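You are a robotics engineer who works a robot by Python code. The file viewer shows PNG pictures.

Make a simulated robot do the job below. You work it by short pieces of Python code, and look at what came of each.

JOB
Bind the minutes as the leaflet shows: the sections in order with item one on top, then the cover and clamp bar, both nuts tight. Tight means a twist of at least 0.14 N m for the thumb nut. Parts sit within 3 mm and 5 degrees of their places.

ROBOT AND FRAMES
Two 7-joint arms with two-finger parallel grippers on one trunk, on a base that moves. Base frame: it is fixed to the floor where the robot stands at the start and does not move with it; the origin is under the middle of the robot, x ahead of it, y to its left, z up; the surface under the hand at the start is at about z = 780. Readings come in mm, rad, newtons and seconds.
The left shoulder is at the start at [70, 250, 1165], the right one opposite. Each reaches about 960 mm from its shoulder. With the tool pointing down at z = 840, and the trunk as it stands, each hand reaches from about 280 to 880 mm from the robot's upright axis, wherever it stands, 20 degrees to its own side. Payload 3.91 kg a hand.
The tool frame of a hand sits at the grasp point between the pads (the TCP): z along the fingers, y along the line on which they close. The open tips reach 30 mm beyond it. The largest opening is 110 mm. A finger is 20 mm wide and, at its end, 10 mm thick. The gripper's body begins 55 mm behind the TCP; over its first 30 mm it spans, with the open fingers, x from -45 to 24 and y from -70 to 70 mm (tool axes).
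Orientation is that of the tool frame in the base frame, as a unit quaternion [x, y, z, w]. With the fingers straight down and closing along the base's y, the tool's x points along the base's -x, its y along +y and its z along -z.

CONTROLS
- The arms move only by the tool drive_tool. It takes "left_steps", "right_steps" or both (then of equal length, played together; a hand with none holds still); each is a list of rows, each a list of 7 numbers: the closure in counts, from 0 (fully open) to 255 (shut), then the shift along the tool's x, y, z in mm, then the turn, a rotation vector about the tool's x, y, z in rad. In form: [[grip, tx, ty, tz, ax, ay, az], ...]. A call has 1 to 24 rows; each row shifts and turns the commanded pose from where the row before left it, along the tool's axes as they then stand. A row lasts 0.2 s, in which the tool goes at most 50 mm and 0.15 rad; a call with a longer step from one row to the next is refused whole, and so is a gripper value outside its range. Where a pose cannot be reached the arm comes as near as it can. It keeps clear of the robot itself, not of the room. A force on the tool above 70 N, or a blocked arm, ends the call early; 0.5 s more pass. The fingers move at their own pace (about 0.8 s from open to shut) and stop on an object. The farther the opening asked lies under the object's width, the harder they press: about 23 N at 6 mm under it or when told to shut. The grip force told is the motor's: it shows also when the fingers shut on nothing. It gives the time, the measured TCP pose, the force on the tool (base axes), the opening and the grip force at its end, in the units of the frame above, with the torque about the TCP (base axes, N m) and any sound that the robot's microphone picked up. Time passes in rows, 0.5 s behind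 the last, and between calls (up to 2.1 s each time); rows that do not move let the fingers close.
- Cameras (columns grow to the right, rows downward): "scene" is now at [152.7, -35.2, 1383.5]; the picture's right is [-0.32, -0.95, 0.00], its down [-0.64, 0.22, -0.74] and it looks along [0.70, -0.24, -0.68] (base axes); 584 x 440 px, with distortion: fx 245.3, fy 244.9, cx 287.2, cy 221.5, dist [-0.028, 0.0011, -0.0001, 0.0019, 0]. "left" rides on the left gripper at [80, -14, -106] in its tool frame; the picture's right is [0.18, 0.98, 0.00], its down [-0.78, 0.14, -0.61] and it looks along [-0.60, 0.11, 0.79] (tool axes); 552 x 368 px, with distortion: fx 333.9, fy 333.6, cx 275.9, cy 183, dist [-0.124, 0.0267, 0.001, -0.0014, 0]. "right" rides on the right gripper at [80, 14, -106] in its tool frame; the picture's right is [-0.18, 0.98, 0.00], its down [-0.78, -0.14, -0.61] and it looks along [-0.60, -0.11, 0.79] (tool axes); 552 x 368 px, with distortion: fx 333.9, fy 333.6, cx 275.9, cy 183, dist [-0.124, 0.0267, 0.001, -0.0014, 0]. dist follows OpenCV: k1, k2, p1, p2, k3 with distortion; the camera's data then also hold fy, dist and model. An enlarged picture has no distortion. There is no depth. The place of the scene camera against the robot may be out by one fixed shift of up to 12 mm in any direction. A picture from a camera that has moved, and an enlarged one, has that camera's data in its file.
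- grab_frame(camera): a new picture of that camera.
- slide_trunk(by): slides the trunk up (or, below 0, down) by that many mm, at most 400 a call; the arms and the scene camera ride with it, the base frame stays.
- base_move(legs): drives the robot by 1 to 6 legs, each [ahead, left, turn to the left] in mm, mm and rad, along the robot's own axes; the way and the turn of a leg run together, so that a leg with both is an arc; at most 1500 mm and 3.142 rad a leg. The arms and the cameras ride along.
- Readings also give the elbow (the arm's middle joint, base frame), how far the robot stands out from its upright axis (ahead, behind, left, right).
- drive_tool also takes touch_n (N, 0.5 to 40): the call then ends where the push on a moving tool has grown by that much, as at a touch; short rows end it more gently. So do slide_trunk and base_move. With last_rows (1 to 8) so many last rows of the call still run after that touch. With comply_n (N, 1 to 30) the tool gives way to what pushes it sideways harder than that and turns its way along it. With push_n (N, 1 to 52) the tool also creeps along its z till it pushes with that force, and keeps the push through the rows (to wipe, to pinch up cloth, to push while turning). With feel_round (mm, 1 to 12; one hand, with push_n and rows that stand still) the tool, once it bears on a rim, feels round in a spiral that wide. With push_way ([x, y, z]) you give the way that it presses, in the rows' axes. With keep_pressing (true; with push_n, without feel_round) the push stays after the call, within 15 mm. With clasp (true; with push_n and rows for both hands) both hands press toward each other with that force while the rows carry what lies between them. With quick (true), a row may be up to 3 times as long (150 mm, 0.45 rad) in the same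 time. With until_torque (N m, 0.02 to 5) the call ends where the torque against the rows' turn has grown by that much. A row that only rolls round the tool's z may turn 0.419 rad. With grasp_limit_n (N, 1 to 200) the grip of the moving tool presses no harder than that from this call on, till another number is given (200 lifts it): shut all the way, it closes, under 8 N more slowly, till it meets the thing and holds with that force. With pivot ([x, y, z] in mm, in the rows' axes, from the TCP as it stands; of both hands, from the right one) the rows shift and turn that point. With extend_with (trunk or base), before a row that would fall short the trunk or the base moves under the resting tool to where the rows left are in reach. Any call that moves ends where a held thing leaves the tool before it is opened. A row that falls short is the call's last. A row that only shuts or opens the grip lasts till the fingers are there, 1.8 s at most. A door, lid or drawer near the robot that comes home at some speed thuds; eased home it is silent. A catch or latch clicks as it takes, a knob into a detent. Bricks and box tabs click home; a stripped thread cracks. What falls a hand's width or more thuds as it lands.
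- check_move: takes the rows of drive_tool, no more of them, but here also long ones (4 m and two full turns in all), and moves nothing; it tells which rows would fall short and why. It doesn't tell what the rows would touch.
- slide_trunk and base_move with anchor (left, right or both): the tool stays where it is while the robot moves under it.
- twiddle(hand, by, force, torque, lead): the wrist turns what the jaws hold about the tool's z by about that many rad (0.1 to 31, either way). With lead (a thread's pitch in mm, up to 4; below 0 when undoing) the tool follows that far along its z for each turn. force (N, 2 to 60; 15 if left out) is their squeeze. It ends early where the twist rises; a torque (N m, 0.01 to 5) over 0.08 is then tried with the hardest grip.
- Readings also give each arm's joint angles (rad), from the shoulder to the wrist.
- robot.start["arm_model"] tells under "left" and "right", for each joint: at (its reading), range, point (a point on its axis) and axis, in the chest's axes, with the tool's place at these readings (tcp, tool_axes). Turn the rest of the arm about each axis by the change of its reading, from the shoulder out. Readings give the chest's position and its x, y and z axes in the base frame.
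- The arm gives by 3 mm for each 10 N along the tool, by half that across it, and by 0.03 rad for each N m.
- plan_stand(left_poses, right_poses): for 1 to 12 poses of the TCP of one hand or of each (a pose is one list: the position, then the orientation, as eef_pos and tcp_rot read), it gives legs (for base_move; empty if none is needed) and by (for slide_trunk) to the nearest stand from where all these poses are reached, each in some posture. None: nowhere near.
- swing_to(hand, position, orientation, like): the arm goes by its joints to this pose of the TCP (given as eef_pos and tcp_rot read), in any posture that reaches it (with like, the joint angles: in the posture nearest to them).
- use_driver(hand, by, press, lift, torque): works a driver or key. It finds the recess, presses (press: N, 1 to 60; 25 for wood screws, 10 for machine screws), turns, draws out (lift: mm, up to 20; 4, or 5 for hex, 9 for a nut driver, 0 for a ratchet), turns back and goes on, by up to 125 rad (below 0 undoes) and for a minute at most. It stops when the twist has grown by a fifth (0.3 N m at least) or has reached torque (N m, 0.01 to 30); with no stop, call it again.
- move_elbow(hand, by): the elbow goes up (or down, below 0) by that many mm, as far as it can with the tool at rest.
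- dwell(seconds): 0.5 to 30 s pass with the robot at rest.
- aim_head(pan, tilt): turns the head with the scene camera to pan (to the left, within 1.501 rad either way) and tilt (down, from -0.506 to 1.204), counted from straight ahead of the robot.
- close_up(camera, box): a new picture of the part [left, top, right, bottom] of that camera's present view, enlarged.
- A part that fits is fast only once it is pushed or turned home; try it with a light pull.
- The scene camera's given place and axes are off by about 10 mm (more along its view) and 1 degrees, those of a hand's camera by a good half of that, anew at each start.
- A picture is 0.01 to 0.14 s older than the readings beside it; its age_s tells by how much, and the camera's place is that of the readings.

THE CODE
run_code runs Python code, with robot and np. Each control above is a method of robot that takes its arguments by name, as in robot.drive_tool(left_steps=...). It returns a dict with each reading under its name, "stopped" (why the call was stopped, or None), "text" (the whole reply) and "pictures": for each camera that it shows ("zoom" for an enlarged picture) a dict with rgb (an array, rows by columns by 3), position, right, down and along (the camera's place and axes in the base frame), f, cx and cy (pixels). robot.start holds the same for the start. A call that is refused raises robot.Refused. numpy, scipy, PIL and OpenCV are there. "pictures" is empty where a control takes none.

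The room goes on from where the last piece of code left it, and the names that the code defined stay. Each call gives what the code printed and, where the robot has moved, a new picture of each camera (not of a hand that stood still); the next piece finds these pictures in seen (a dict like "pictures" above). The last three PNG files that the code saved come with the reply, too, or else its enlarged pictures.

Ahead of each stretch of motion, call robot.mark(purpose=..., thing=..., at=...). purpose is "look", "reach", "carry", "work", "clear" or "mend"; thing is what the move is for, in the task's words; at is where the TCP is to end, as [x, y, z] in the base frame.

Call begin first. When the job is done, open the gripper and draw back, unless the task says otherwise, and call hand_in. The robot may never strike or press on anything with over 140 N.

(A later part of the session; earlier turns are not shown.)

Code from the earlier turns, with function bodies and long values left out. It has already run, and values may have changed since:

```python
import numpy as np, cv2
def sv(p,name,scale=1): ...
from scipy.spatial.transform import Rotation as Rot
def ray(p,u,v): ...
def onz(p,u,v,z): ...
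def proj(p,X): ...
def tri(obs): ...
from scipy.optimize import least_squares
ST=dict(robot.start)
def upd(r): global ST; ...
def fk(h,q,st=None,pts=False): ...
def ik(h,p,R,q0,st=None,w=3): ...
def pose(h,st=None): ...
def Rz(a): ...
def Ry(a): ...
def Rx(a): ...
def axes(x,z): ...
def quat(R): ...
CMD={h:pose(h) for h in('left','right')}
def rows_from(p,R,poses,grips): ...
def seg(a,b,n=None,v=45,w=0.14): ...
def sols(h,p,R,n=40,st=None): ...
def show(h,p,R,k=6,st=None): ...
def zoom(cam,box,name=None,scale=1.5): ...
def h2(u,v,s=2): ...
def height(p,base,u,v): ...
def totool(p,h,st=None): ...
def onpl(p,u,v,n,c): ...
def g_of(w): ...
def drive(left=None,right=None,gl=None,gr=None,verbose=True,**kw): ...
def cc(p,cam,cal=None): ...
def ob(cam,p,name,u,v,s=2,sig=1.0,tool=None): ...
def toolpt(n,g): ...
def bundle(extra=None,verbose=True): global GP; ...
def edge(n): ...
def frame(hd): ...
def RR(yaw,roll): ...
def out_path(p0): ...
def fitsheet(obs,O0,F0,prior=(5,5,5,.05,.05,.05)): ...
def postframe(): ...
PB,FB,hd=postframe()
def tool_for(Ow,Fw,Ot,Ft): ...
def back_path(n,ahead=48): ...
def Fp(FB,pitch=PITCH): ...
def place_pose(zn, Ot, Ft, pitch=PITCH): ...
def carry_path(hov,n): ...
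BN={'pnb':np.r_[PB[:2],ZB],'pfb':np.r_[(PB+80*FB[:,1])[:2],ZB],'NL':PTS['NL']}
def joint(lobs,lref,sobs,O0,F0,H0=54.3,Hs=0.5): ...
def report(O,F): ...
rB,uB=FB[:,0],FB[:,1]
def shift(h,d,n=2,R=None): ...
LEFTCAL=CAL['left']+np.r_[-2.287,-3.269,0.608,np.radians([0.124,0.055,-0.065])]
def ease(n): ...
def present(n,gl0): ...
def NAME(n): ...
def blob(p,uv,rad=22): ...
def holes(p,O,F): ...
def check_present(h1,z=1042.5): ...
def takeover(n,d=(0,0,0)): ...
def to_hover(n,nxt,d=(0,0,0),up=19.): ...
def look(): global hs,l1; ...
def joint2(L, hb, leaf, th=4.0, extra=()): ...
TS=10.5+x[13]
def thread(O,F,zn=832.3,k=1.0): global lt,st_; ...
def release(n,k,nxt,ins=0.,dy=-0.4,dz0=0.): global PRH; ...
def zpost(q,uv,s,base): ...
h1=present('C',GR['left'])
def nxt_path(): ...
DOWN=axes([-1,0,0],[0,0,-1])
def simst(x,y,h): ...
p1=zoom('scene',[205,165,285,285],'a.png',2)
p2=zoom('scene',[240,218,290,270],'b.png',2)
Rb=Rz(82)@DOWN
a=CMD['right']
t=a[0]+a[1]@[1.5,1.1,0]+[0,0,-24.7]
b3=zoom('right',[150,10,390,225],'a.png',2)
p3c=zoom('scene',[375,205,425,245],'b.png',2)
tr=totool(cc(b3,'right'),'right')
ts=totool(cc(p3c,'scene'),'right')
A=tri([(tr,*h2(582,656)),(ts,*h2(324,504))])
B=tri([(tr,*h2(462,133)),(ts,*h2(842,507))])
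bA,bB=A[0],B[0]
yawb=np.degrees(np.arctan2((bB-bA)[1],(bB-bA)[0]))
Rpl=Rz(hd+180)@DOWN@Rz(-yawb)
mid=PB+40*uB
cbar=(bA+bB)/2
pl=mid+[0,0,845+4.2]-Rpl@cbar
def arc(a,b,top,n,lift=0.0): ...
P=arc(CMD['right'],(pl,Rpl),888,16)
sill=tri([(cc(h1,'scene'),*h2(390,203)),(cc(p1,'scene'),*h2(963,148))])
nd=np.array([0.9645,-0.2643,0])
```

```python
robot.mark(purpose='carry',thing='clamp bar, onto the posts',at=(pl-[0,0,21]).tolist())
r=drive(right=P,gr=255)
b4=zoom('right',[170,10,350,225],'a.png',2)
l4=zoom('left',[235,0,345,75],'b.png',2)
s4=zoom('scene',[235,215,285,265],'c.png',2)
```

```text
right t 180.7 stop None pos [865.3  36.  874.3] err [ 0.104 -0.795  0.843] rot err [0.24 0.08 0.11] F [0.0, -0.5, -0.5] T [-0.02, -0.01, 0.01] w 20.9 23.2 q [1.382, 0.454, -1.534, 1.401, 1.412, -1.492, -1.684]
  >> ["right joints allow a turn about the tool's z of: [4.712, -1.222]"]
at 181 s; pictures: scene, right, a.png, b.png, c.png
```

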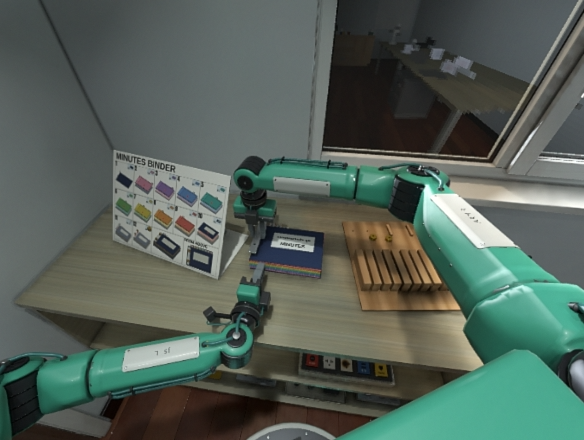

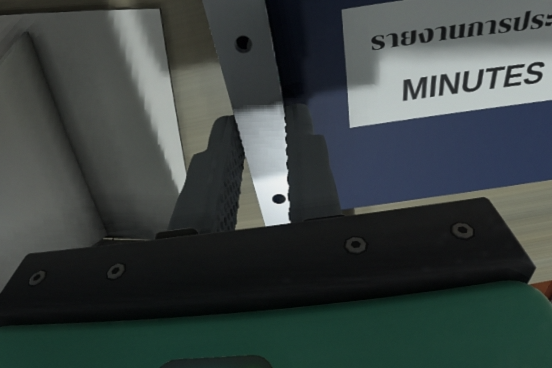

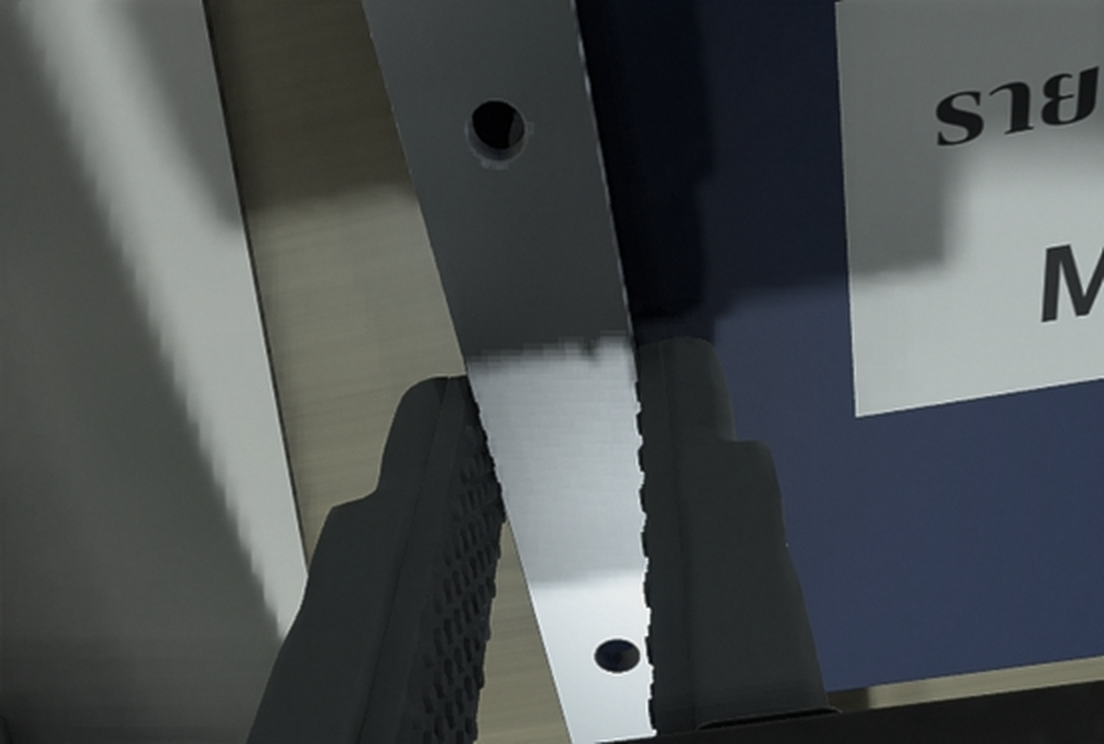

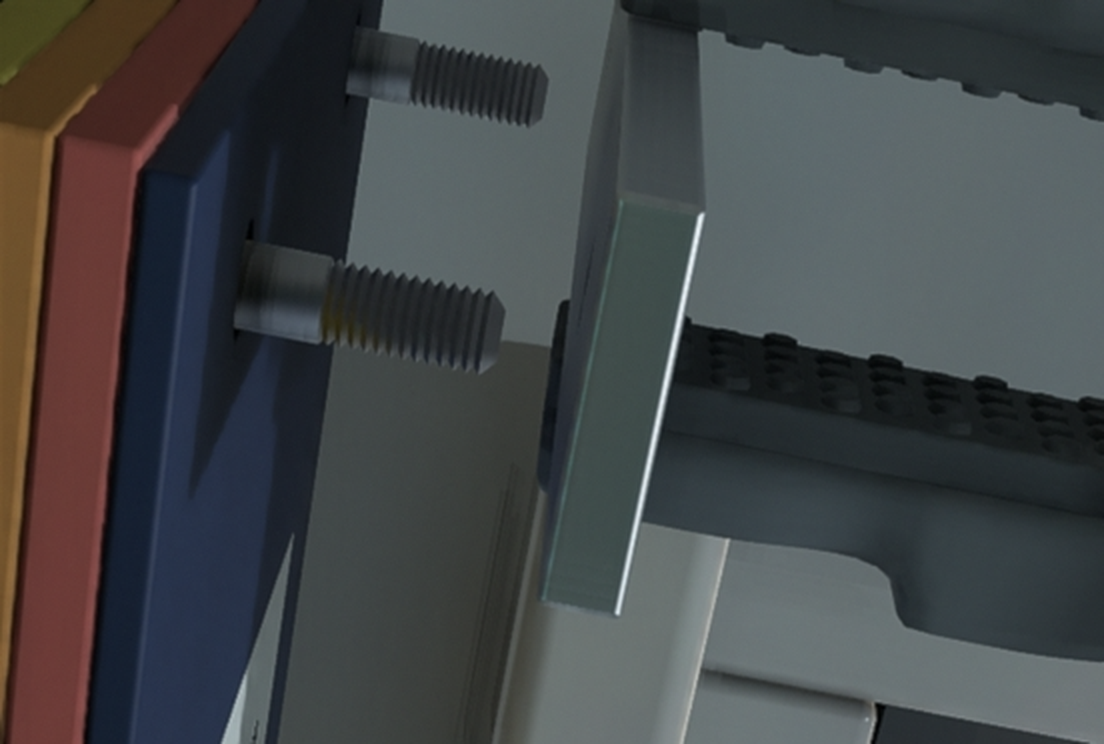

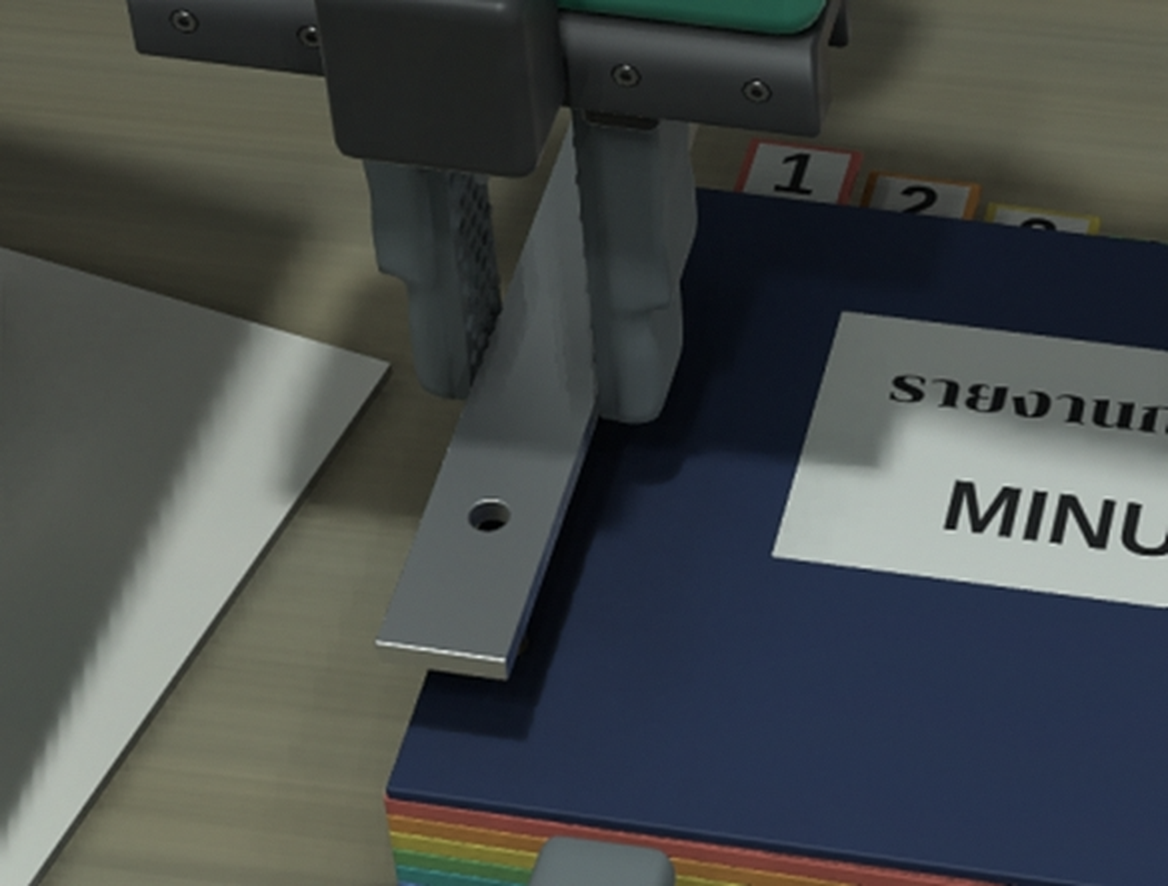

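```python
# re-anchor the scene camera of this stand on the post tips
q2=cc(p2,'scene'); H=54.55
W={'pnt':BN['pnb']+[0,0,H],'pft':BN['pfb']+[0,0,H],'pns':BN['pnb']+[0,0,H-TS],'pfs':BN['pfb']+[0,0,H-TS]}
d2=np.mean([np.array(h2(418,503))-proj(q2,W['pnt']),np.array(h2(527,185))-proj(q2,W['pft'])],0)
print('d2',d2,np.array(h2(418,503))-proj(q2,W['pnt']))
CNL=onz(q2,*(np.array(h2(304,708))-d2),822.5); LEAF2=onz(q2,*(np.array(h2(309,298))-d2),781.6); print(CNL,FB.T@(CNL-PB))
LBL=onz(q2,*(np.array(h2(675,483))-d2),822.5)
BAR={'NL':(-10.7,-30,0),'NR':(10.7,-30,0),'NLb':(-10.7,-30,-4.2),'NRb':(10.7,-30,-4.2),'hn':(0,0,0),'hf':(0,80,0),'hnb':(0,0,-4.2)}
def fitobj(G,O0,F0,lp,L,sp,Sd,marks,rp=None,Rd=None,prior=(6,6,6,.01,.01,.02)):
    q=cc(sp,'scene'); dl=np.mean([np.array(h2(*uv))-proj(q,X) for X,uv in marks],0)
    print('marks',[(np.array(h2(*uv))-proj(q,X)).round(1) for X,uv in marks])
    def f(x):
        F=F0@Rot.from_rotvec(x[3:6]).as_matrix();O=O0+F0@x[:3];r=[]
        ql=cc(lp,'left',{'left':LEFTCAL+x[6:12]})
        for n,uv in L.items():
            X=W[n] if n in W else O+F@np.array(G[n])
            d=(X-ql['position'])@ql['along']; r+=list((proj(ql,X)-h2(*uv))*d/ql['f']/0.12)
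        for n,uv in Sd.items():
            X=O+F@np.array(G[n]); d=(X-q['position'])@q['along']; r+=list((proj(q,X)+dl-h2(*uv))*d/q['f']/0.2)
        return np.r_[r,x/np.r_[prior,2,2,2,.004,.004,.004]]
    s=least_squares(f,np.zeros(12),x_scale='jac'); x=s.x
    F=F0@Rot.from_rotvec(x[3:6]).as_matrix();O=O0+F0@x[:3]
    print('res',s.fun[:-12].round(1),'cam',x[6:9],np.degrees(x[9:12])); return O,F,x
O,F,x=fitobj(BAR,PB+[0,0,849],FB,l4,{'pnt':(500,335),'pft':(546,96),'pns':(326,301),'pfs':(414,72),'NLb':(622,199),'NL':(706,211),'NRb':(543,600),'NR':(620,617)},s4,{'hn':(490,516),'NL':(377,641),'NR':(510,658)},[(CNL,(386,791)),(LEAF2,(390,363)),(LBL,(773,555))])
report(O,F)
Pm,Rm=pose('right'); print('by arm readings',FB.T@(Pm+Rm@bA-PB),FB.T@(Pm+Rm@bB-PB))
l5=zoom('left',[275,5,320,60],'b.png',2)
```

```text
d2 [0.097 2.593] [1.152 2.704]
[796.236  70.786 822.5  ] [-11.839 -34.653 822.5  ]
marks [array([0.3, 3.4]), array([0.1, 2.7]), array([0.9, 2.3])]
res [ 2.  -0.9 -0.   1.4 -0.2 -1.4 -0.6 -0.5  1.  -0.9 -1.6  0.8  0.9  1.4 -1.4 -0.  -0.3 -1.3  1.  -0.1 -3.2 -0.3] cam [ 1.626 -1.878 -0.677] [-0.288 -0.212  0.139]
near hole off (r,u,z) [ -2.979   5.588 847.78 ]  far [ -3.905   5.576 846.737] rot [-0.749  0.303  0.661]
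by arm readings [  0.718   0.234 850.285] [  0.564  80.318 849.807]
at 181 s; pictures: b.png
```

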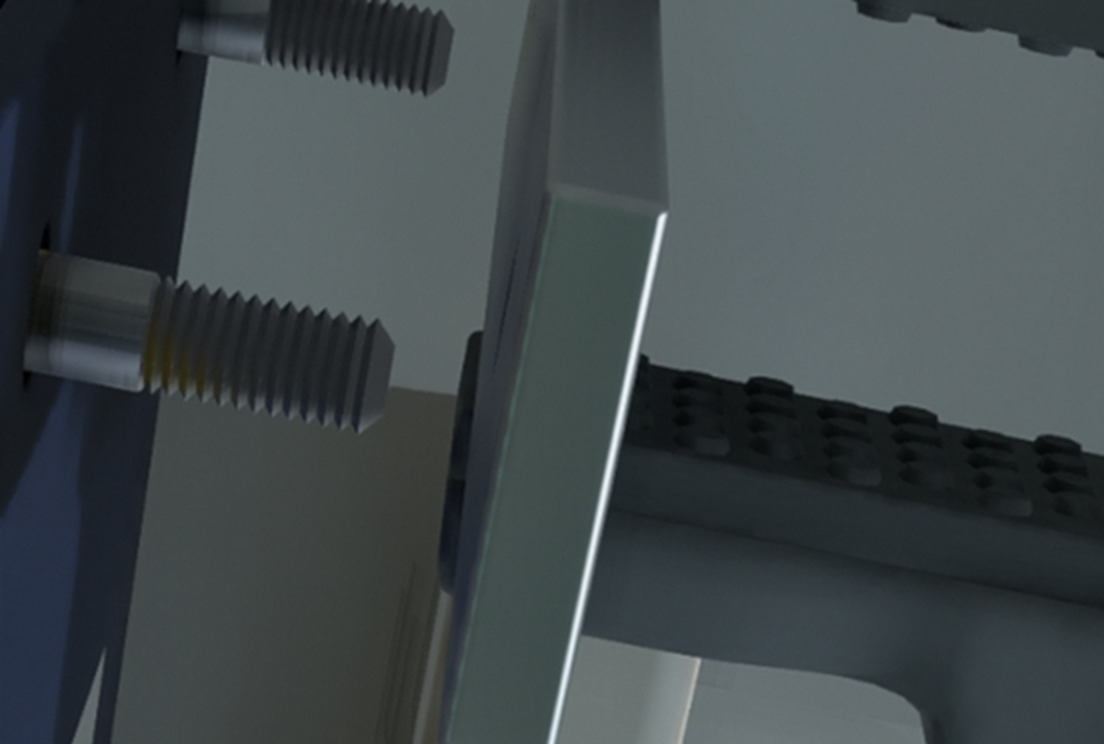

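```python
q=cc(s4,'scene'); dl=np.array([0.4,2.8])
for y,uv in zip((-45.8,-25.2,25.2,45.8),((184,20),(311,36),(626,75),(757,91))):
    for sgn in(1,):
        X=Pm+Rm@[-23.2,y,-64.3]; d=(X-q['position'])@q['along']; print((np.array(h2(*uv))-dl-proj(q,X))*d/q['f'])
print('hole',(np.array(h2(490,516))-dl-proj(q,Pm+Rm@bA))*0.313)
BAR={'NL':(-11,-30,0),'NR':(11,-30,0),'NLb':(-11,-30,-4.2),'NRb':(11,-30,-4.2),'hn':(0,0,0),'hf':(0,80,0),'hnb':(0,0,-4.2)}
O,F,x=fitobj(BAR,PB+[0,0,849],FB,l4,{'pnt':(500,335),'pft':(546,96),'pns':(326,301),'pfs':(414,72),'NLb':(622,199),'NL':(706,211),'NRb':(543,600),'NR':(620,617)},s4,{'hn':(490,516),'NL':(377,641),'NR':(510,658)},[(CNL,(386,791)),(LEAF2,(390,363)),(LBL,(773,555))],prior=(6,6,6,.005,.005,.005))
report(O,F)
qr=cc(b4,'right'); print('label corner by right cam',FB.T@(onz(qr,*h2(856,416),822.5)-LBL))
print('fk',fk('right',ST['right_joint angles'])[0],Pm)
```

```text
[-2.338 -1.441]
[-2.307 -1.354]
[-2.199 -1.242]
[-2.069 -1.22 ]
hole [-1.745 -2.325]
marks [array([0.3, 3.4]), array([0.1, 2.7]), array([0.9, 2.3])]
res [ 1.4 -1.2 -0.7  1.4  0.9 -1.5 -0.1 -0.3  1.3 -1.7 -2.1 -0.1  1.2  2.5 -1.8  0.9  0.3 -2.1 -0.8 -0.5 -2.3  0.1] cam [ 1.648 -0.822 -4.24 ] [-0.433 -0.204  0.096]
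near hole off (r,u,z) [ -2.786   5.425 848.221]  far [ -3.143   5.423 847.834] rot [-0.277  0.135  0.255]
label corner by right cam [ 3.961 -7.29   0.   ]
fk [862.31   37.065 876.517] [865.3  36.  874.3]
at 181 s; pictures: none, as the robot has not moved
```

```python
drive(right=shift('right',3.2*rB-5.0*uB+[0,0,-3],2))
b4=zoom('right',[205,15,285,70],'a.png',2)
l4=zoom('left',[235,0,345,75],'b.png',2)
s4=zoom('scene',[235,215,285,265],'c.png',2)
```

```text
right t 181.6 stop None pos [860.1  35.4 870.1] err [ 0.635  0.152 -0.357] rot err [ 0.24  0.08 -0.  ] F [0.4, -0.1, -0.4] T [0.0, 0.01, -0.01] w 20.9 23.0 q [1.377, 0.463, -1.536, 1.424, 1.405, -1.489, -1.67]
  >> ["right joints allow a turn about the tool's z of: [4.712, -1.222]"]
at 182 s; pictures: scene, right, a.png, b.png, c.png
```

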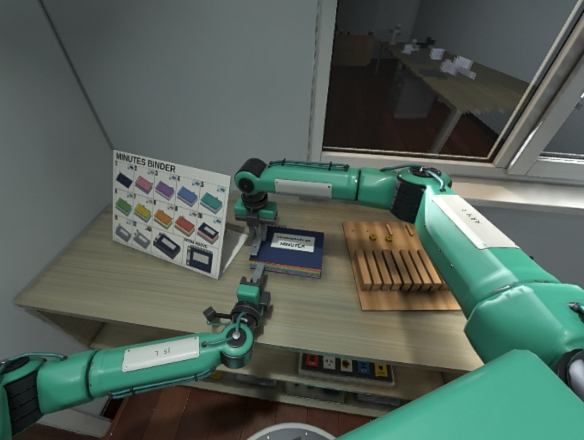

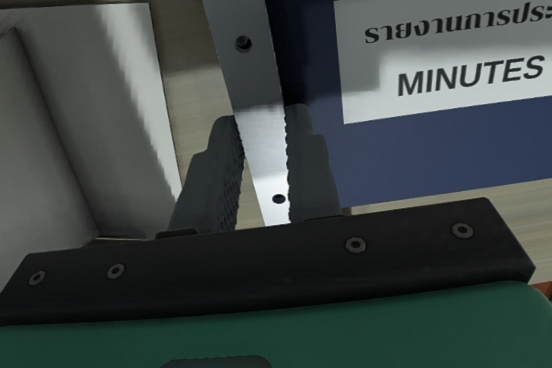

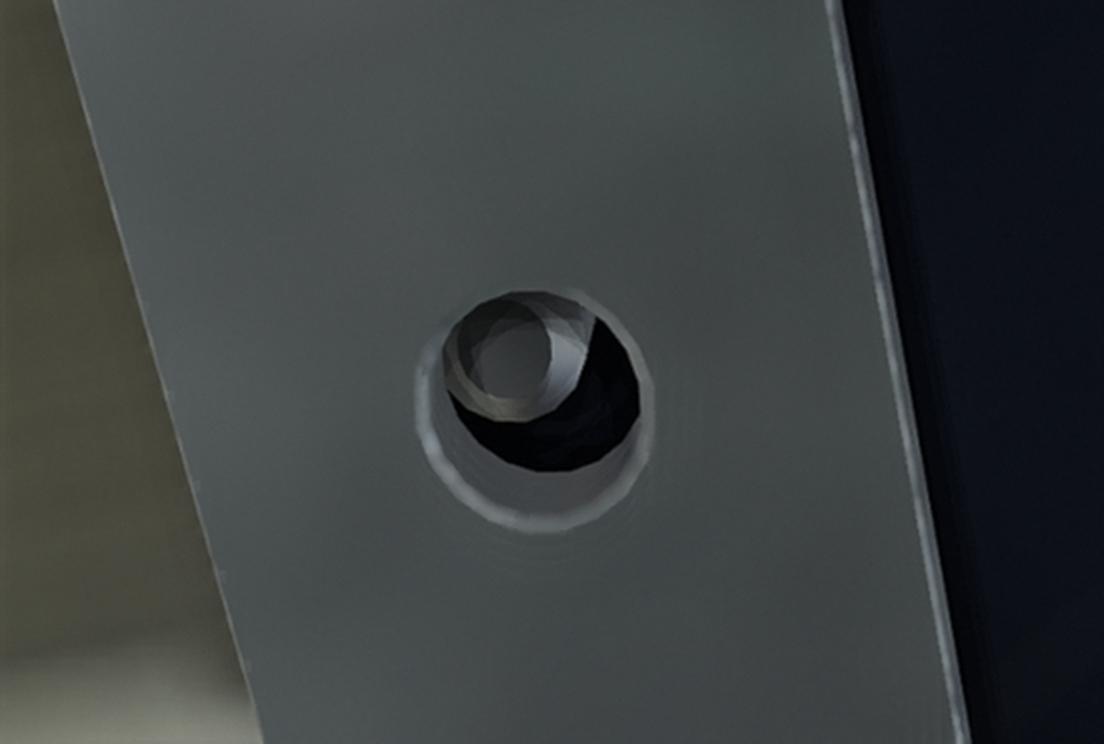

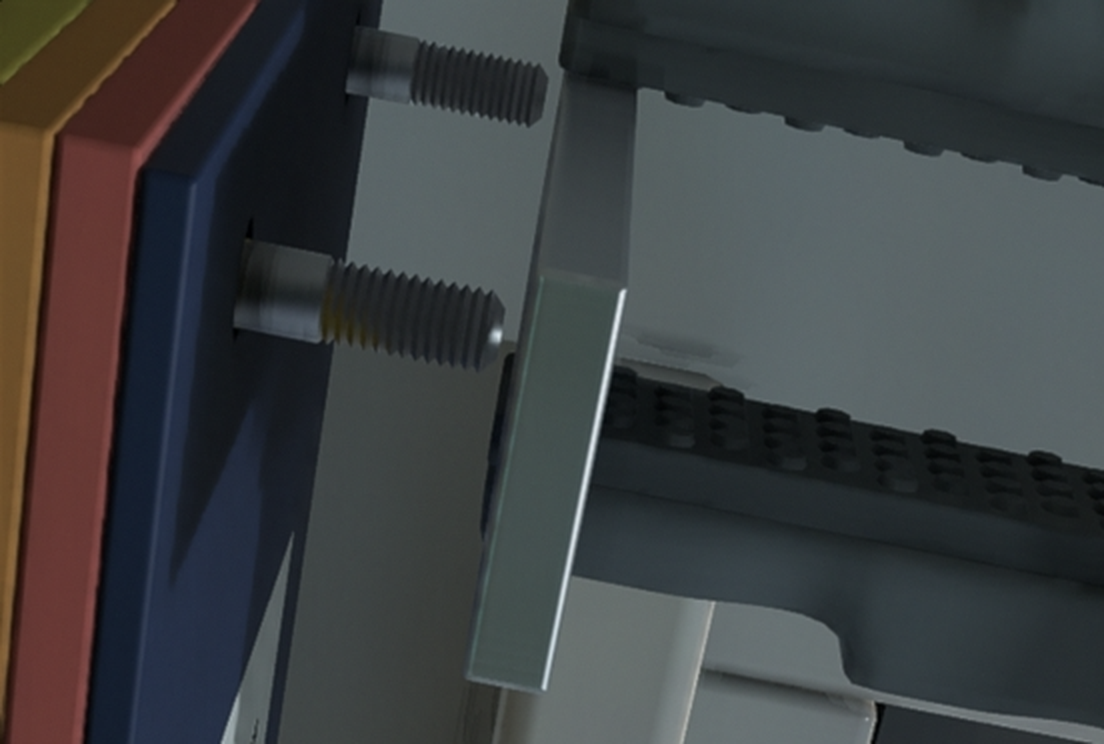

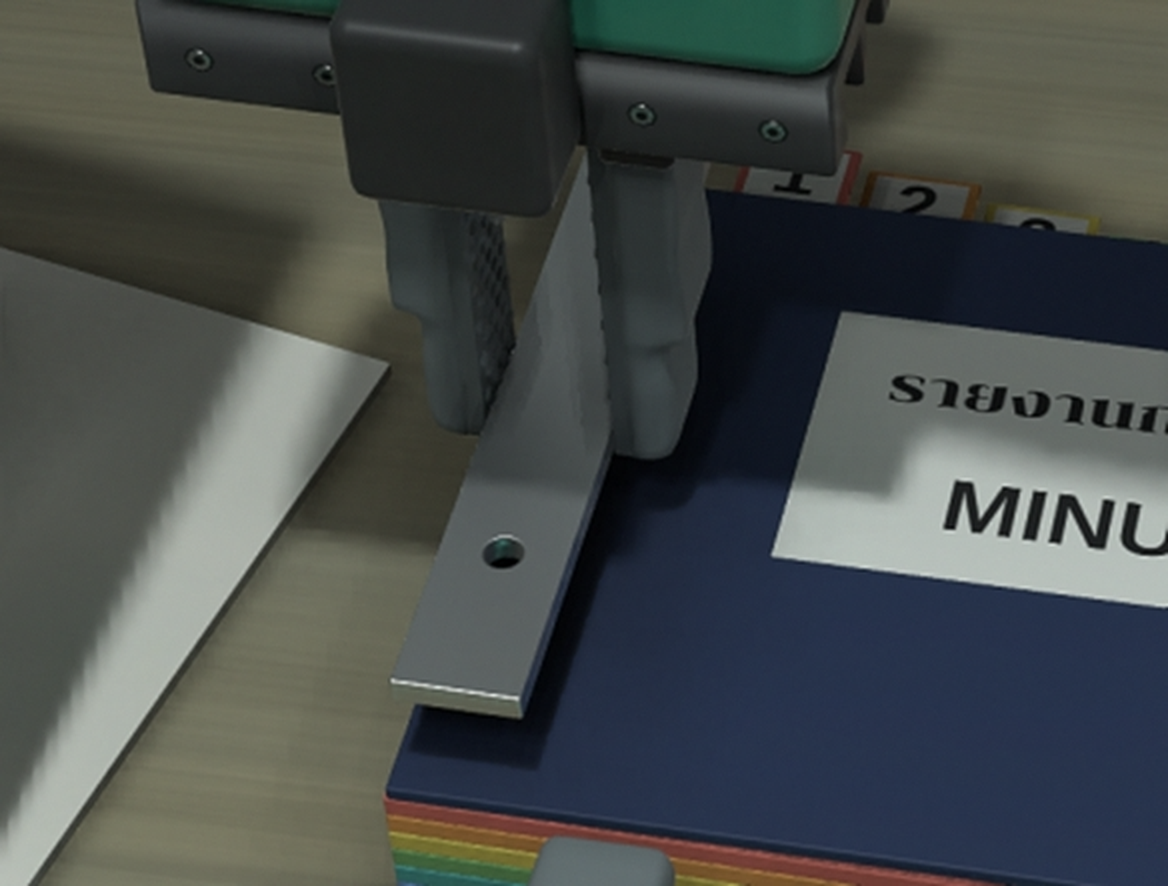

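```python
O,F,x=fitobj(BAR,PB+[0,0,844],FB,l4,{'pnt':(500,335),'pft':(546,96),'pns':(326,301),'pfs':(414,72),'NLb':(541,275),'NL':(628,288),'NRb':(467,678),'NR':(547,692)},s4,{'hn':(504,552),'NL':(390,680),'NR':(525,698)},[(CNL,(386,791)),(LEAF2,(390,363)),(LBL,(773,555))],prior=(6,6,6,.005,.005,.005))
report(O,F)
q=cc(s4,'scene'); print('hole only',FB.T@(onz(q,*(np.array(h2(504,552))-[0.4,2.8]),844.3)-PB))
b5=zoom('right',[245,175,315,222],'a.png',2)
```

```text
marks [array([0.3, 3.3]), array([0.2, 2.6]), array([1. , 2.2])]
res [ 1.2 -0.9 -0.6  1.4  0.6 -1.3 -0.2 -0.4  1.7 -1.3 -2.4 -0.2  1.8  1.3 -2.2  1.3  0.3 -0.9  0.3 -0.4 -2.5 -0.5] cam [ 1.736 -1.023 -3.955] [-0.439 -0.205  0.058]
near hole off (r,u,z) [  0.643   0.655 844.794]  far [  0.275   0.654 844.622] rot [-0.123  0.123  0.263]
hole only [  0.495   0.883 844.3  ]
at 182 s; pictures: a.png
```

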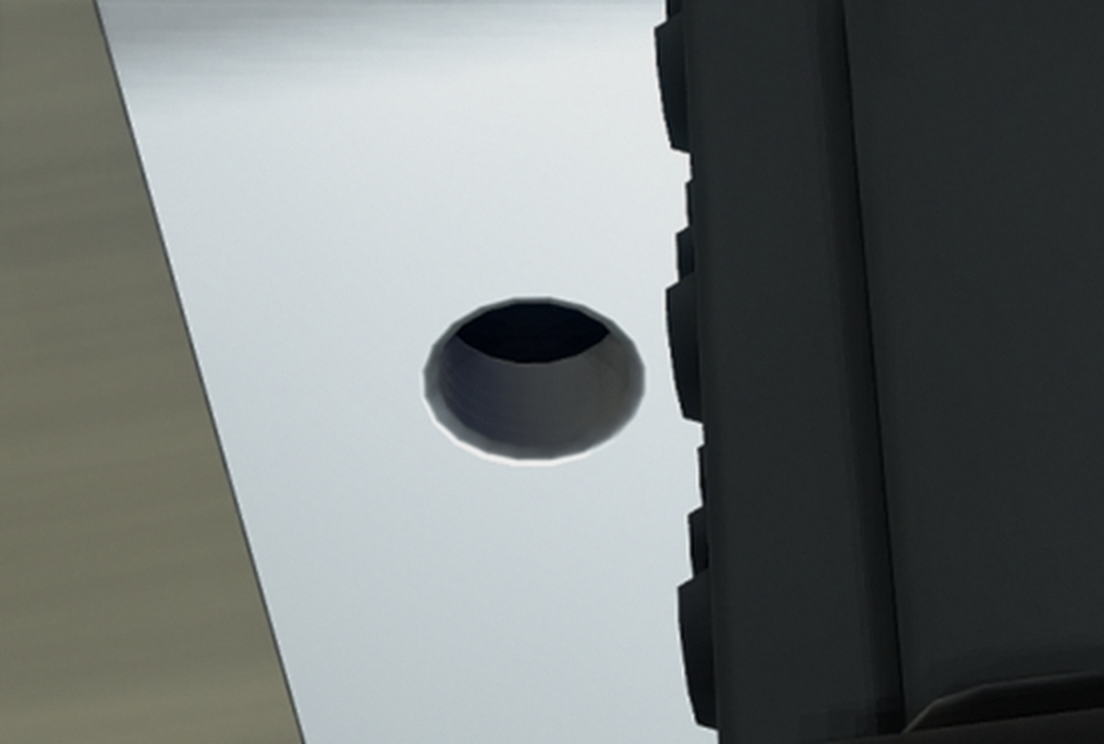

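```python
a=CMD['right']; p1_=a[0]-0.85*rB+0.3*uB; R1_=Rz(0.3)@a[1]
r=drive(right=[(p1_+[0,0,-dz],R1_) for dz in(0.3,2,5,9,13,16)],touch_n=5)
l4=zoom('left',[235,0,345,75],'b.png',1.5)
b4=zoom('right',[205,15,285,70],'a.png',1.5)
```

```text
right t 183.1 stop None pos [861.3  34.6 856.4] err [ 1.293 -1.368  1.943] rot err [ 0.24  0.08 -0.19] F [-0.9, 0.0, -0.2] T [-0.03, 0.03, -0.03] w 20.9 22.6 q [1.37, 0.457, -1.564, 1.41, 1.405, -1.456, -1.674]
  >> ["right joints allow a turn about the tool's z of: [4.712, -1.222]"]
at 183 s; pictures: scene, right, b.png, a.png
```

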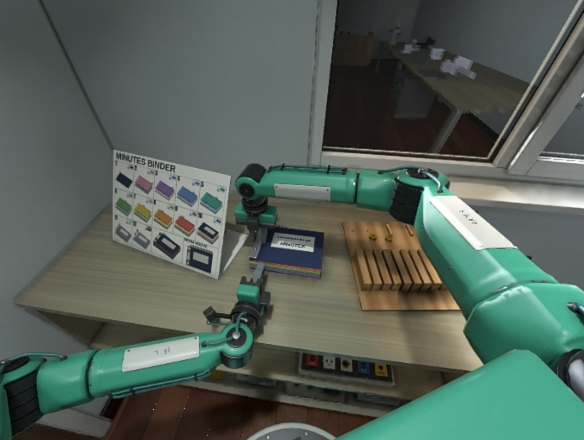

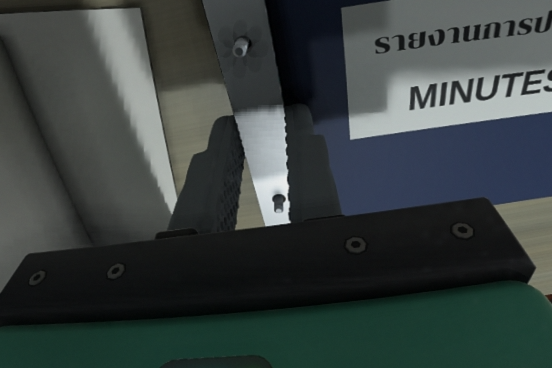

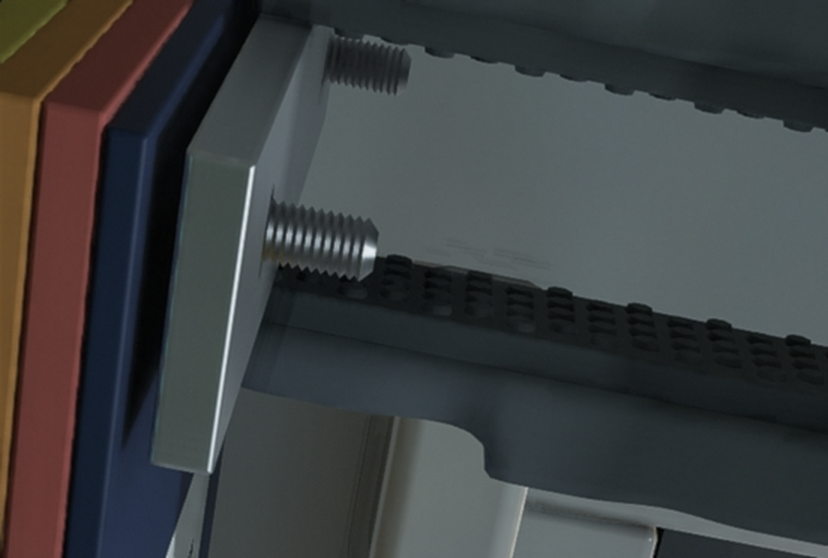

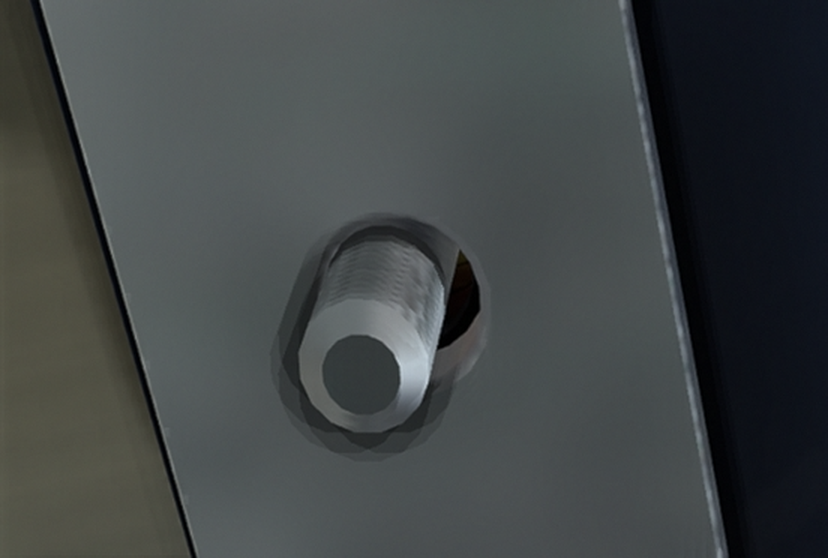

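```python
BARCMD=CMD['right']
robot.mark(purpose='clear',thing='clamp bar',at=(BARCMD[0]+[0,0,30]).tolist())
drive(right=[(BARCMD[0]-[0,0,0.7],BARCMD[1])],gr=g_of(35))
RN=Rz(hd+180)@DOWN
N1=np.array([858.2,-338.6,800.]);N2=np.array([844.9,-388.3,799.8])
robot.mark(purpose='reach',thing='first thumb nut',at=[858,-339,820])
P=arc(CMD['right'],(N1+[1.5,-0.5,46],RN),888,13)
r=drive(right=P)
n1=zoom('right',[190,40,350,170],'a.png',2)
n2=zoom('scene',[355,205,405,250],'b.png',2)
l4=zoom('left',[235,0,345,75],'c.png',1.5)
```

```text
right t 183.8 stop None pos [860.2  35.3 853.7] err [ 0.193 -0.668 -0.057] rot err [ 0.24  0.08 -0.19] F [-0.2, 0.2, -0.7] T [-0.04, 0.04, 0.0] w 34.8 0.0 q [1.368, 0.456, -1.564, 1.407, 1.405, -1.456, -1.674]
  >> ["right joints allow a turn about the tool's z of: [4.712, -1.222]"]
right t 187.9 stop None pos [ 859.4 -337.8  847.2] err [-0.3  1.3  1.2] rot err [0.24 0.08 0.02] F [-0.2, 0.3, -0.4] T [0.03, -0.01, 0.01] w 34.8 0.1 q [1.328, 1.157, -1.557, 1.557, 1.478, -1.36, -2.227]
  >> ["right joints allow a turn about the tool's z of: [5.236, -0.698]"]
at 188 s; pictures: scene, right, a.png, b.png, c.png
```

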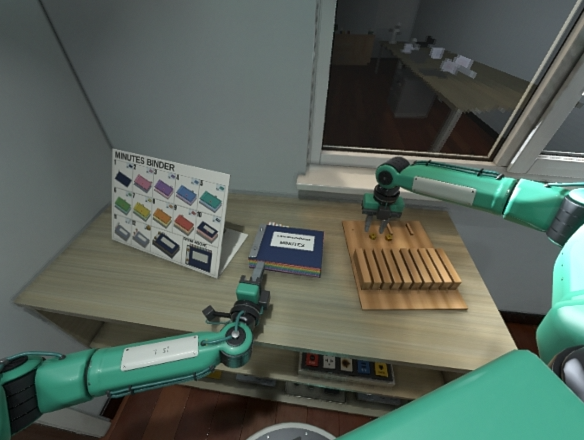

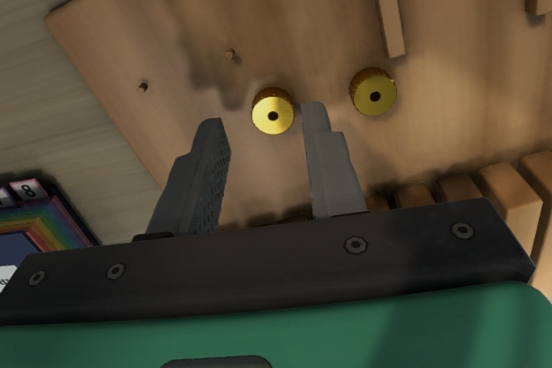

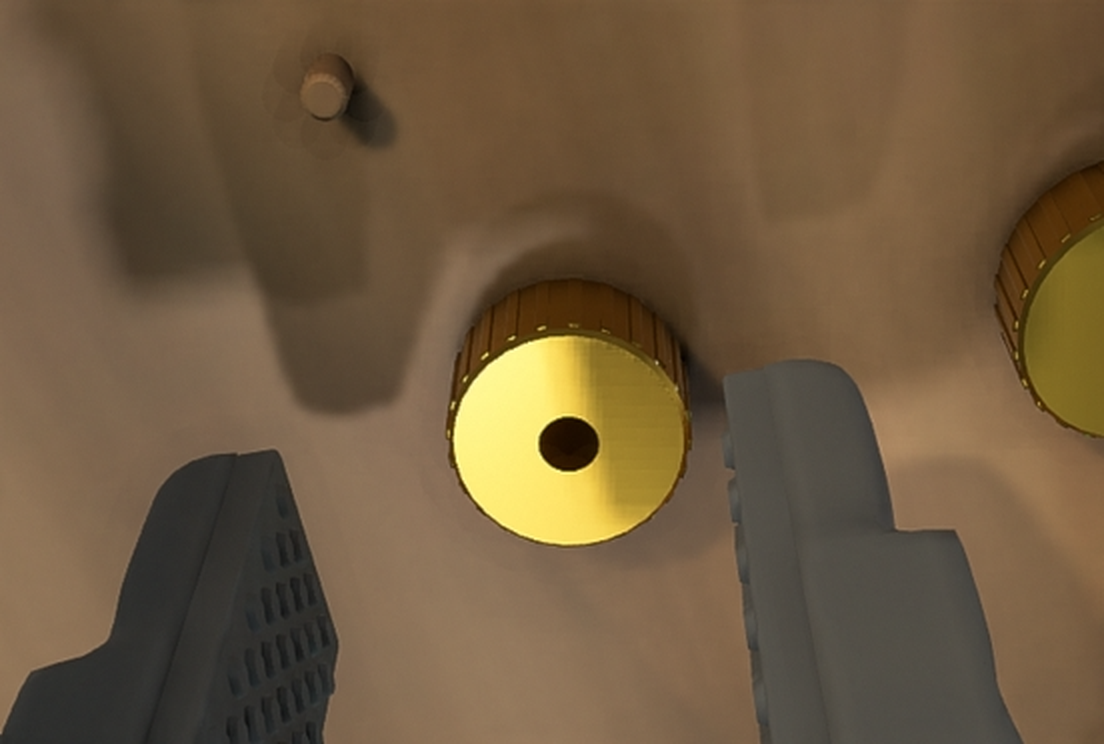

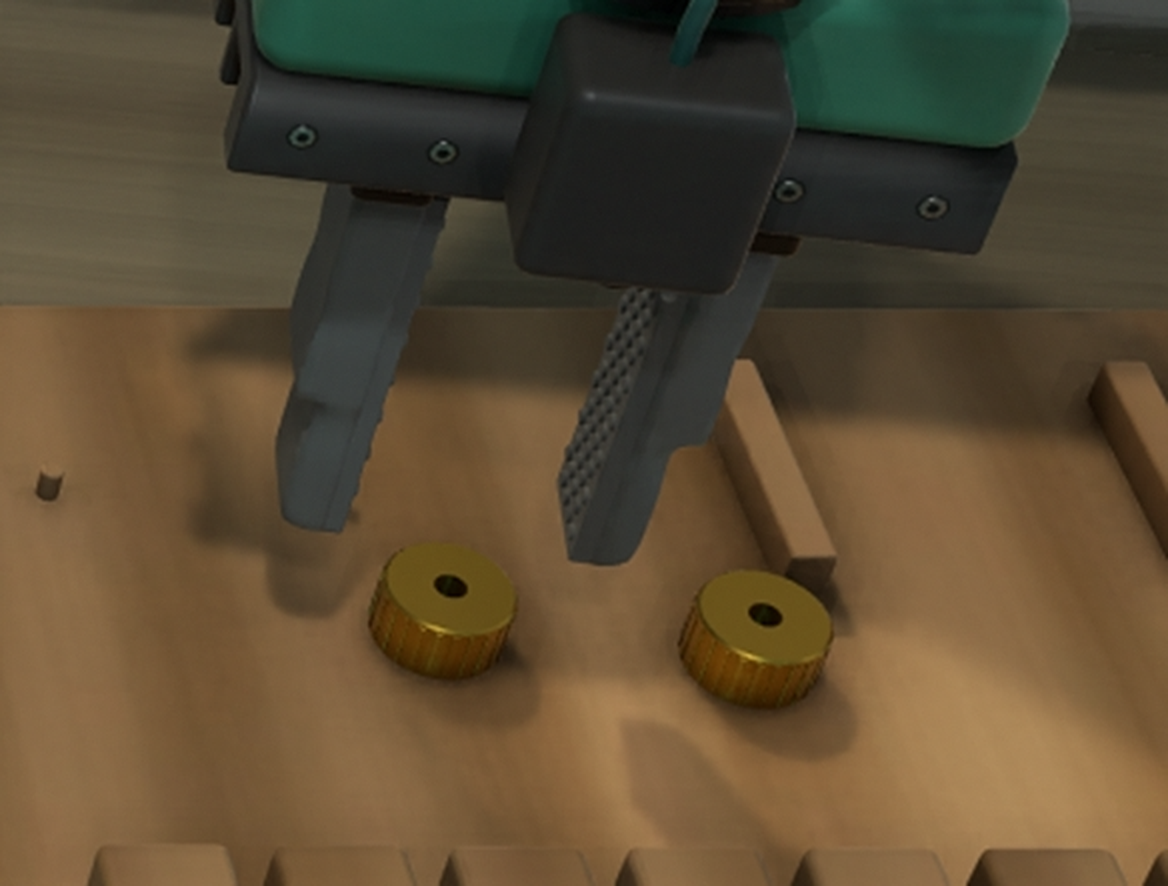

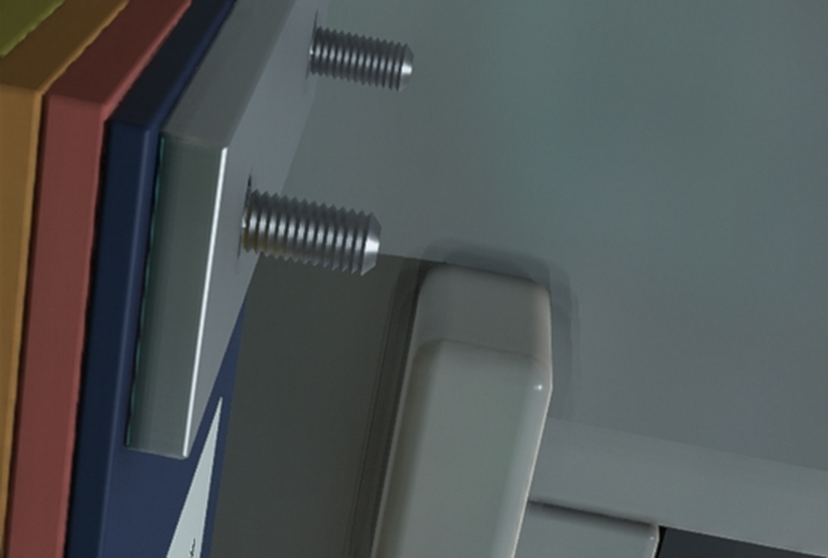

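```python
tr=totool(cc(n1,'right'),'right'); ts=totool(cc(n2,'scene'),'right')
nut=tri([(tr,*h2(569,444)),(ts,*h2(450,586))]);print('nut',nut)
f1=tri([(tr,*h2(339,640)),(ts,*h2(343,531))]);f2=tri([(tr,*h2(724,377)),(ts,*h2(558,483))]);print(f1,f2,(f1[0]+f2[0])/2)
print([onz(tr,*h2(*uv),29.5) for uv in((277,450),(339,640),(724,377))])
z=nut[0][2]
print('dia',np.linalg.norm(onz(tr,*h2(446,432),z+.6)-onz(tr,*h2(692,432),z+.6)),'hole',np.linalg.norm(onz(tr,*h2(539,444),z)-onz(tr,*h2(599,444),z)))
e0=onz(ts,*h2(452,637),z+.3); print('height',height(ts,e0,*h2(444,679))[0]-e0)
for y,uv in zip((-45.8,-25.2,25.2,45.8),((302,136),(443,152),(789,190),(932,207))):
    X=np.array([-23.2,y,-64.3]); d=(X-ts['position'])@ts['along']; print((np.array(h2(*uv))-proj(ts,X))*d/ts['f'])
```

```text
nut (array([-3.089,  2.298, 45.323]), [1.08, 1.08])
(array([-10.001, -19.337,  29.211]), [1.06, 1.06]) (array([ 8.441, 17.076, 29.46 ]), [1.04, 1.04]) [-0.78  -1.13  29.335]
[array([  8.256, -18.6  ,  29.5  ]), array([-10.474, -18.396,  29.5  ]), array([ 8.141, 18.087, 29.5  ])]
dia 22.31810187184345 hole 5.446261845678713
height [-0.302  0.966  9.771]
[-2.118 -0.33 ]
[-1.996 -0.265]
[-2.178 -0.349]
[-2.278 -0.194]
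at 188 s; pictures: none, as the robot has not moved
```

```python
a=CMD['right']; t=a[0]+a[1]@[-2.3,3.4,0]
P=[(a[0]+(t-a[0])*0.8+[0,0,-9],RN),(t+[0,0,-19],RN),(t+[0,0,-24.6],RN)]
drive(right=P)
r=drive(right=[CMD['right']],gr=255)
NUTCMD=CMD['right']
n1=zoom('right',[190,60,350,190],'a.png',2)
n2=zoom('scene',[355,212,405,252],'b.png',2)
```

```text
right t 188.9 stop None pos [ 857.3 -341.5  821. ] err [ 0.816  0.15  -0.4  ] rot err [0.26 0.19 0.02] F [-0.4, 0.5, -0.5] T [0.03, -0.03, 0.01] w 34.8 0.1 q [1.286, 1.155, -1.564, 1.543, 1.464, -1.312, -2.232]
  >> ["right joints allow a turn about the tool's z of: [5.236, -0.698]"]
right t 189.5 stop None pos [ 856.2 -340.4  821.3] err [-0.284  1.25  -0.1  ] rot err [-0.17  0.37  0.02] F [0.2, -0.5, -0.5] T [-0.01, -0.01, 0.01] w 20.5 23.1 q [1.288, 1.15, -1.566, 1.543, 1.457, -1.319, -2.227]
  >> ['left_mean force: [0.14, 0.05, 0.23]', 'right_mean force: [-0.19, 0.18, -0.02]', "right joints allow a turn about the tool's z of: [5.236, -0.698]"]
at 190 s; pictures: scene, right, a.png, b.png
```

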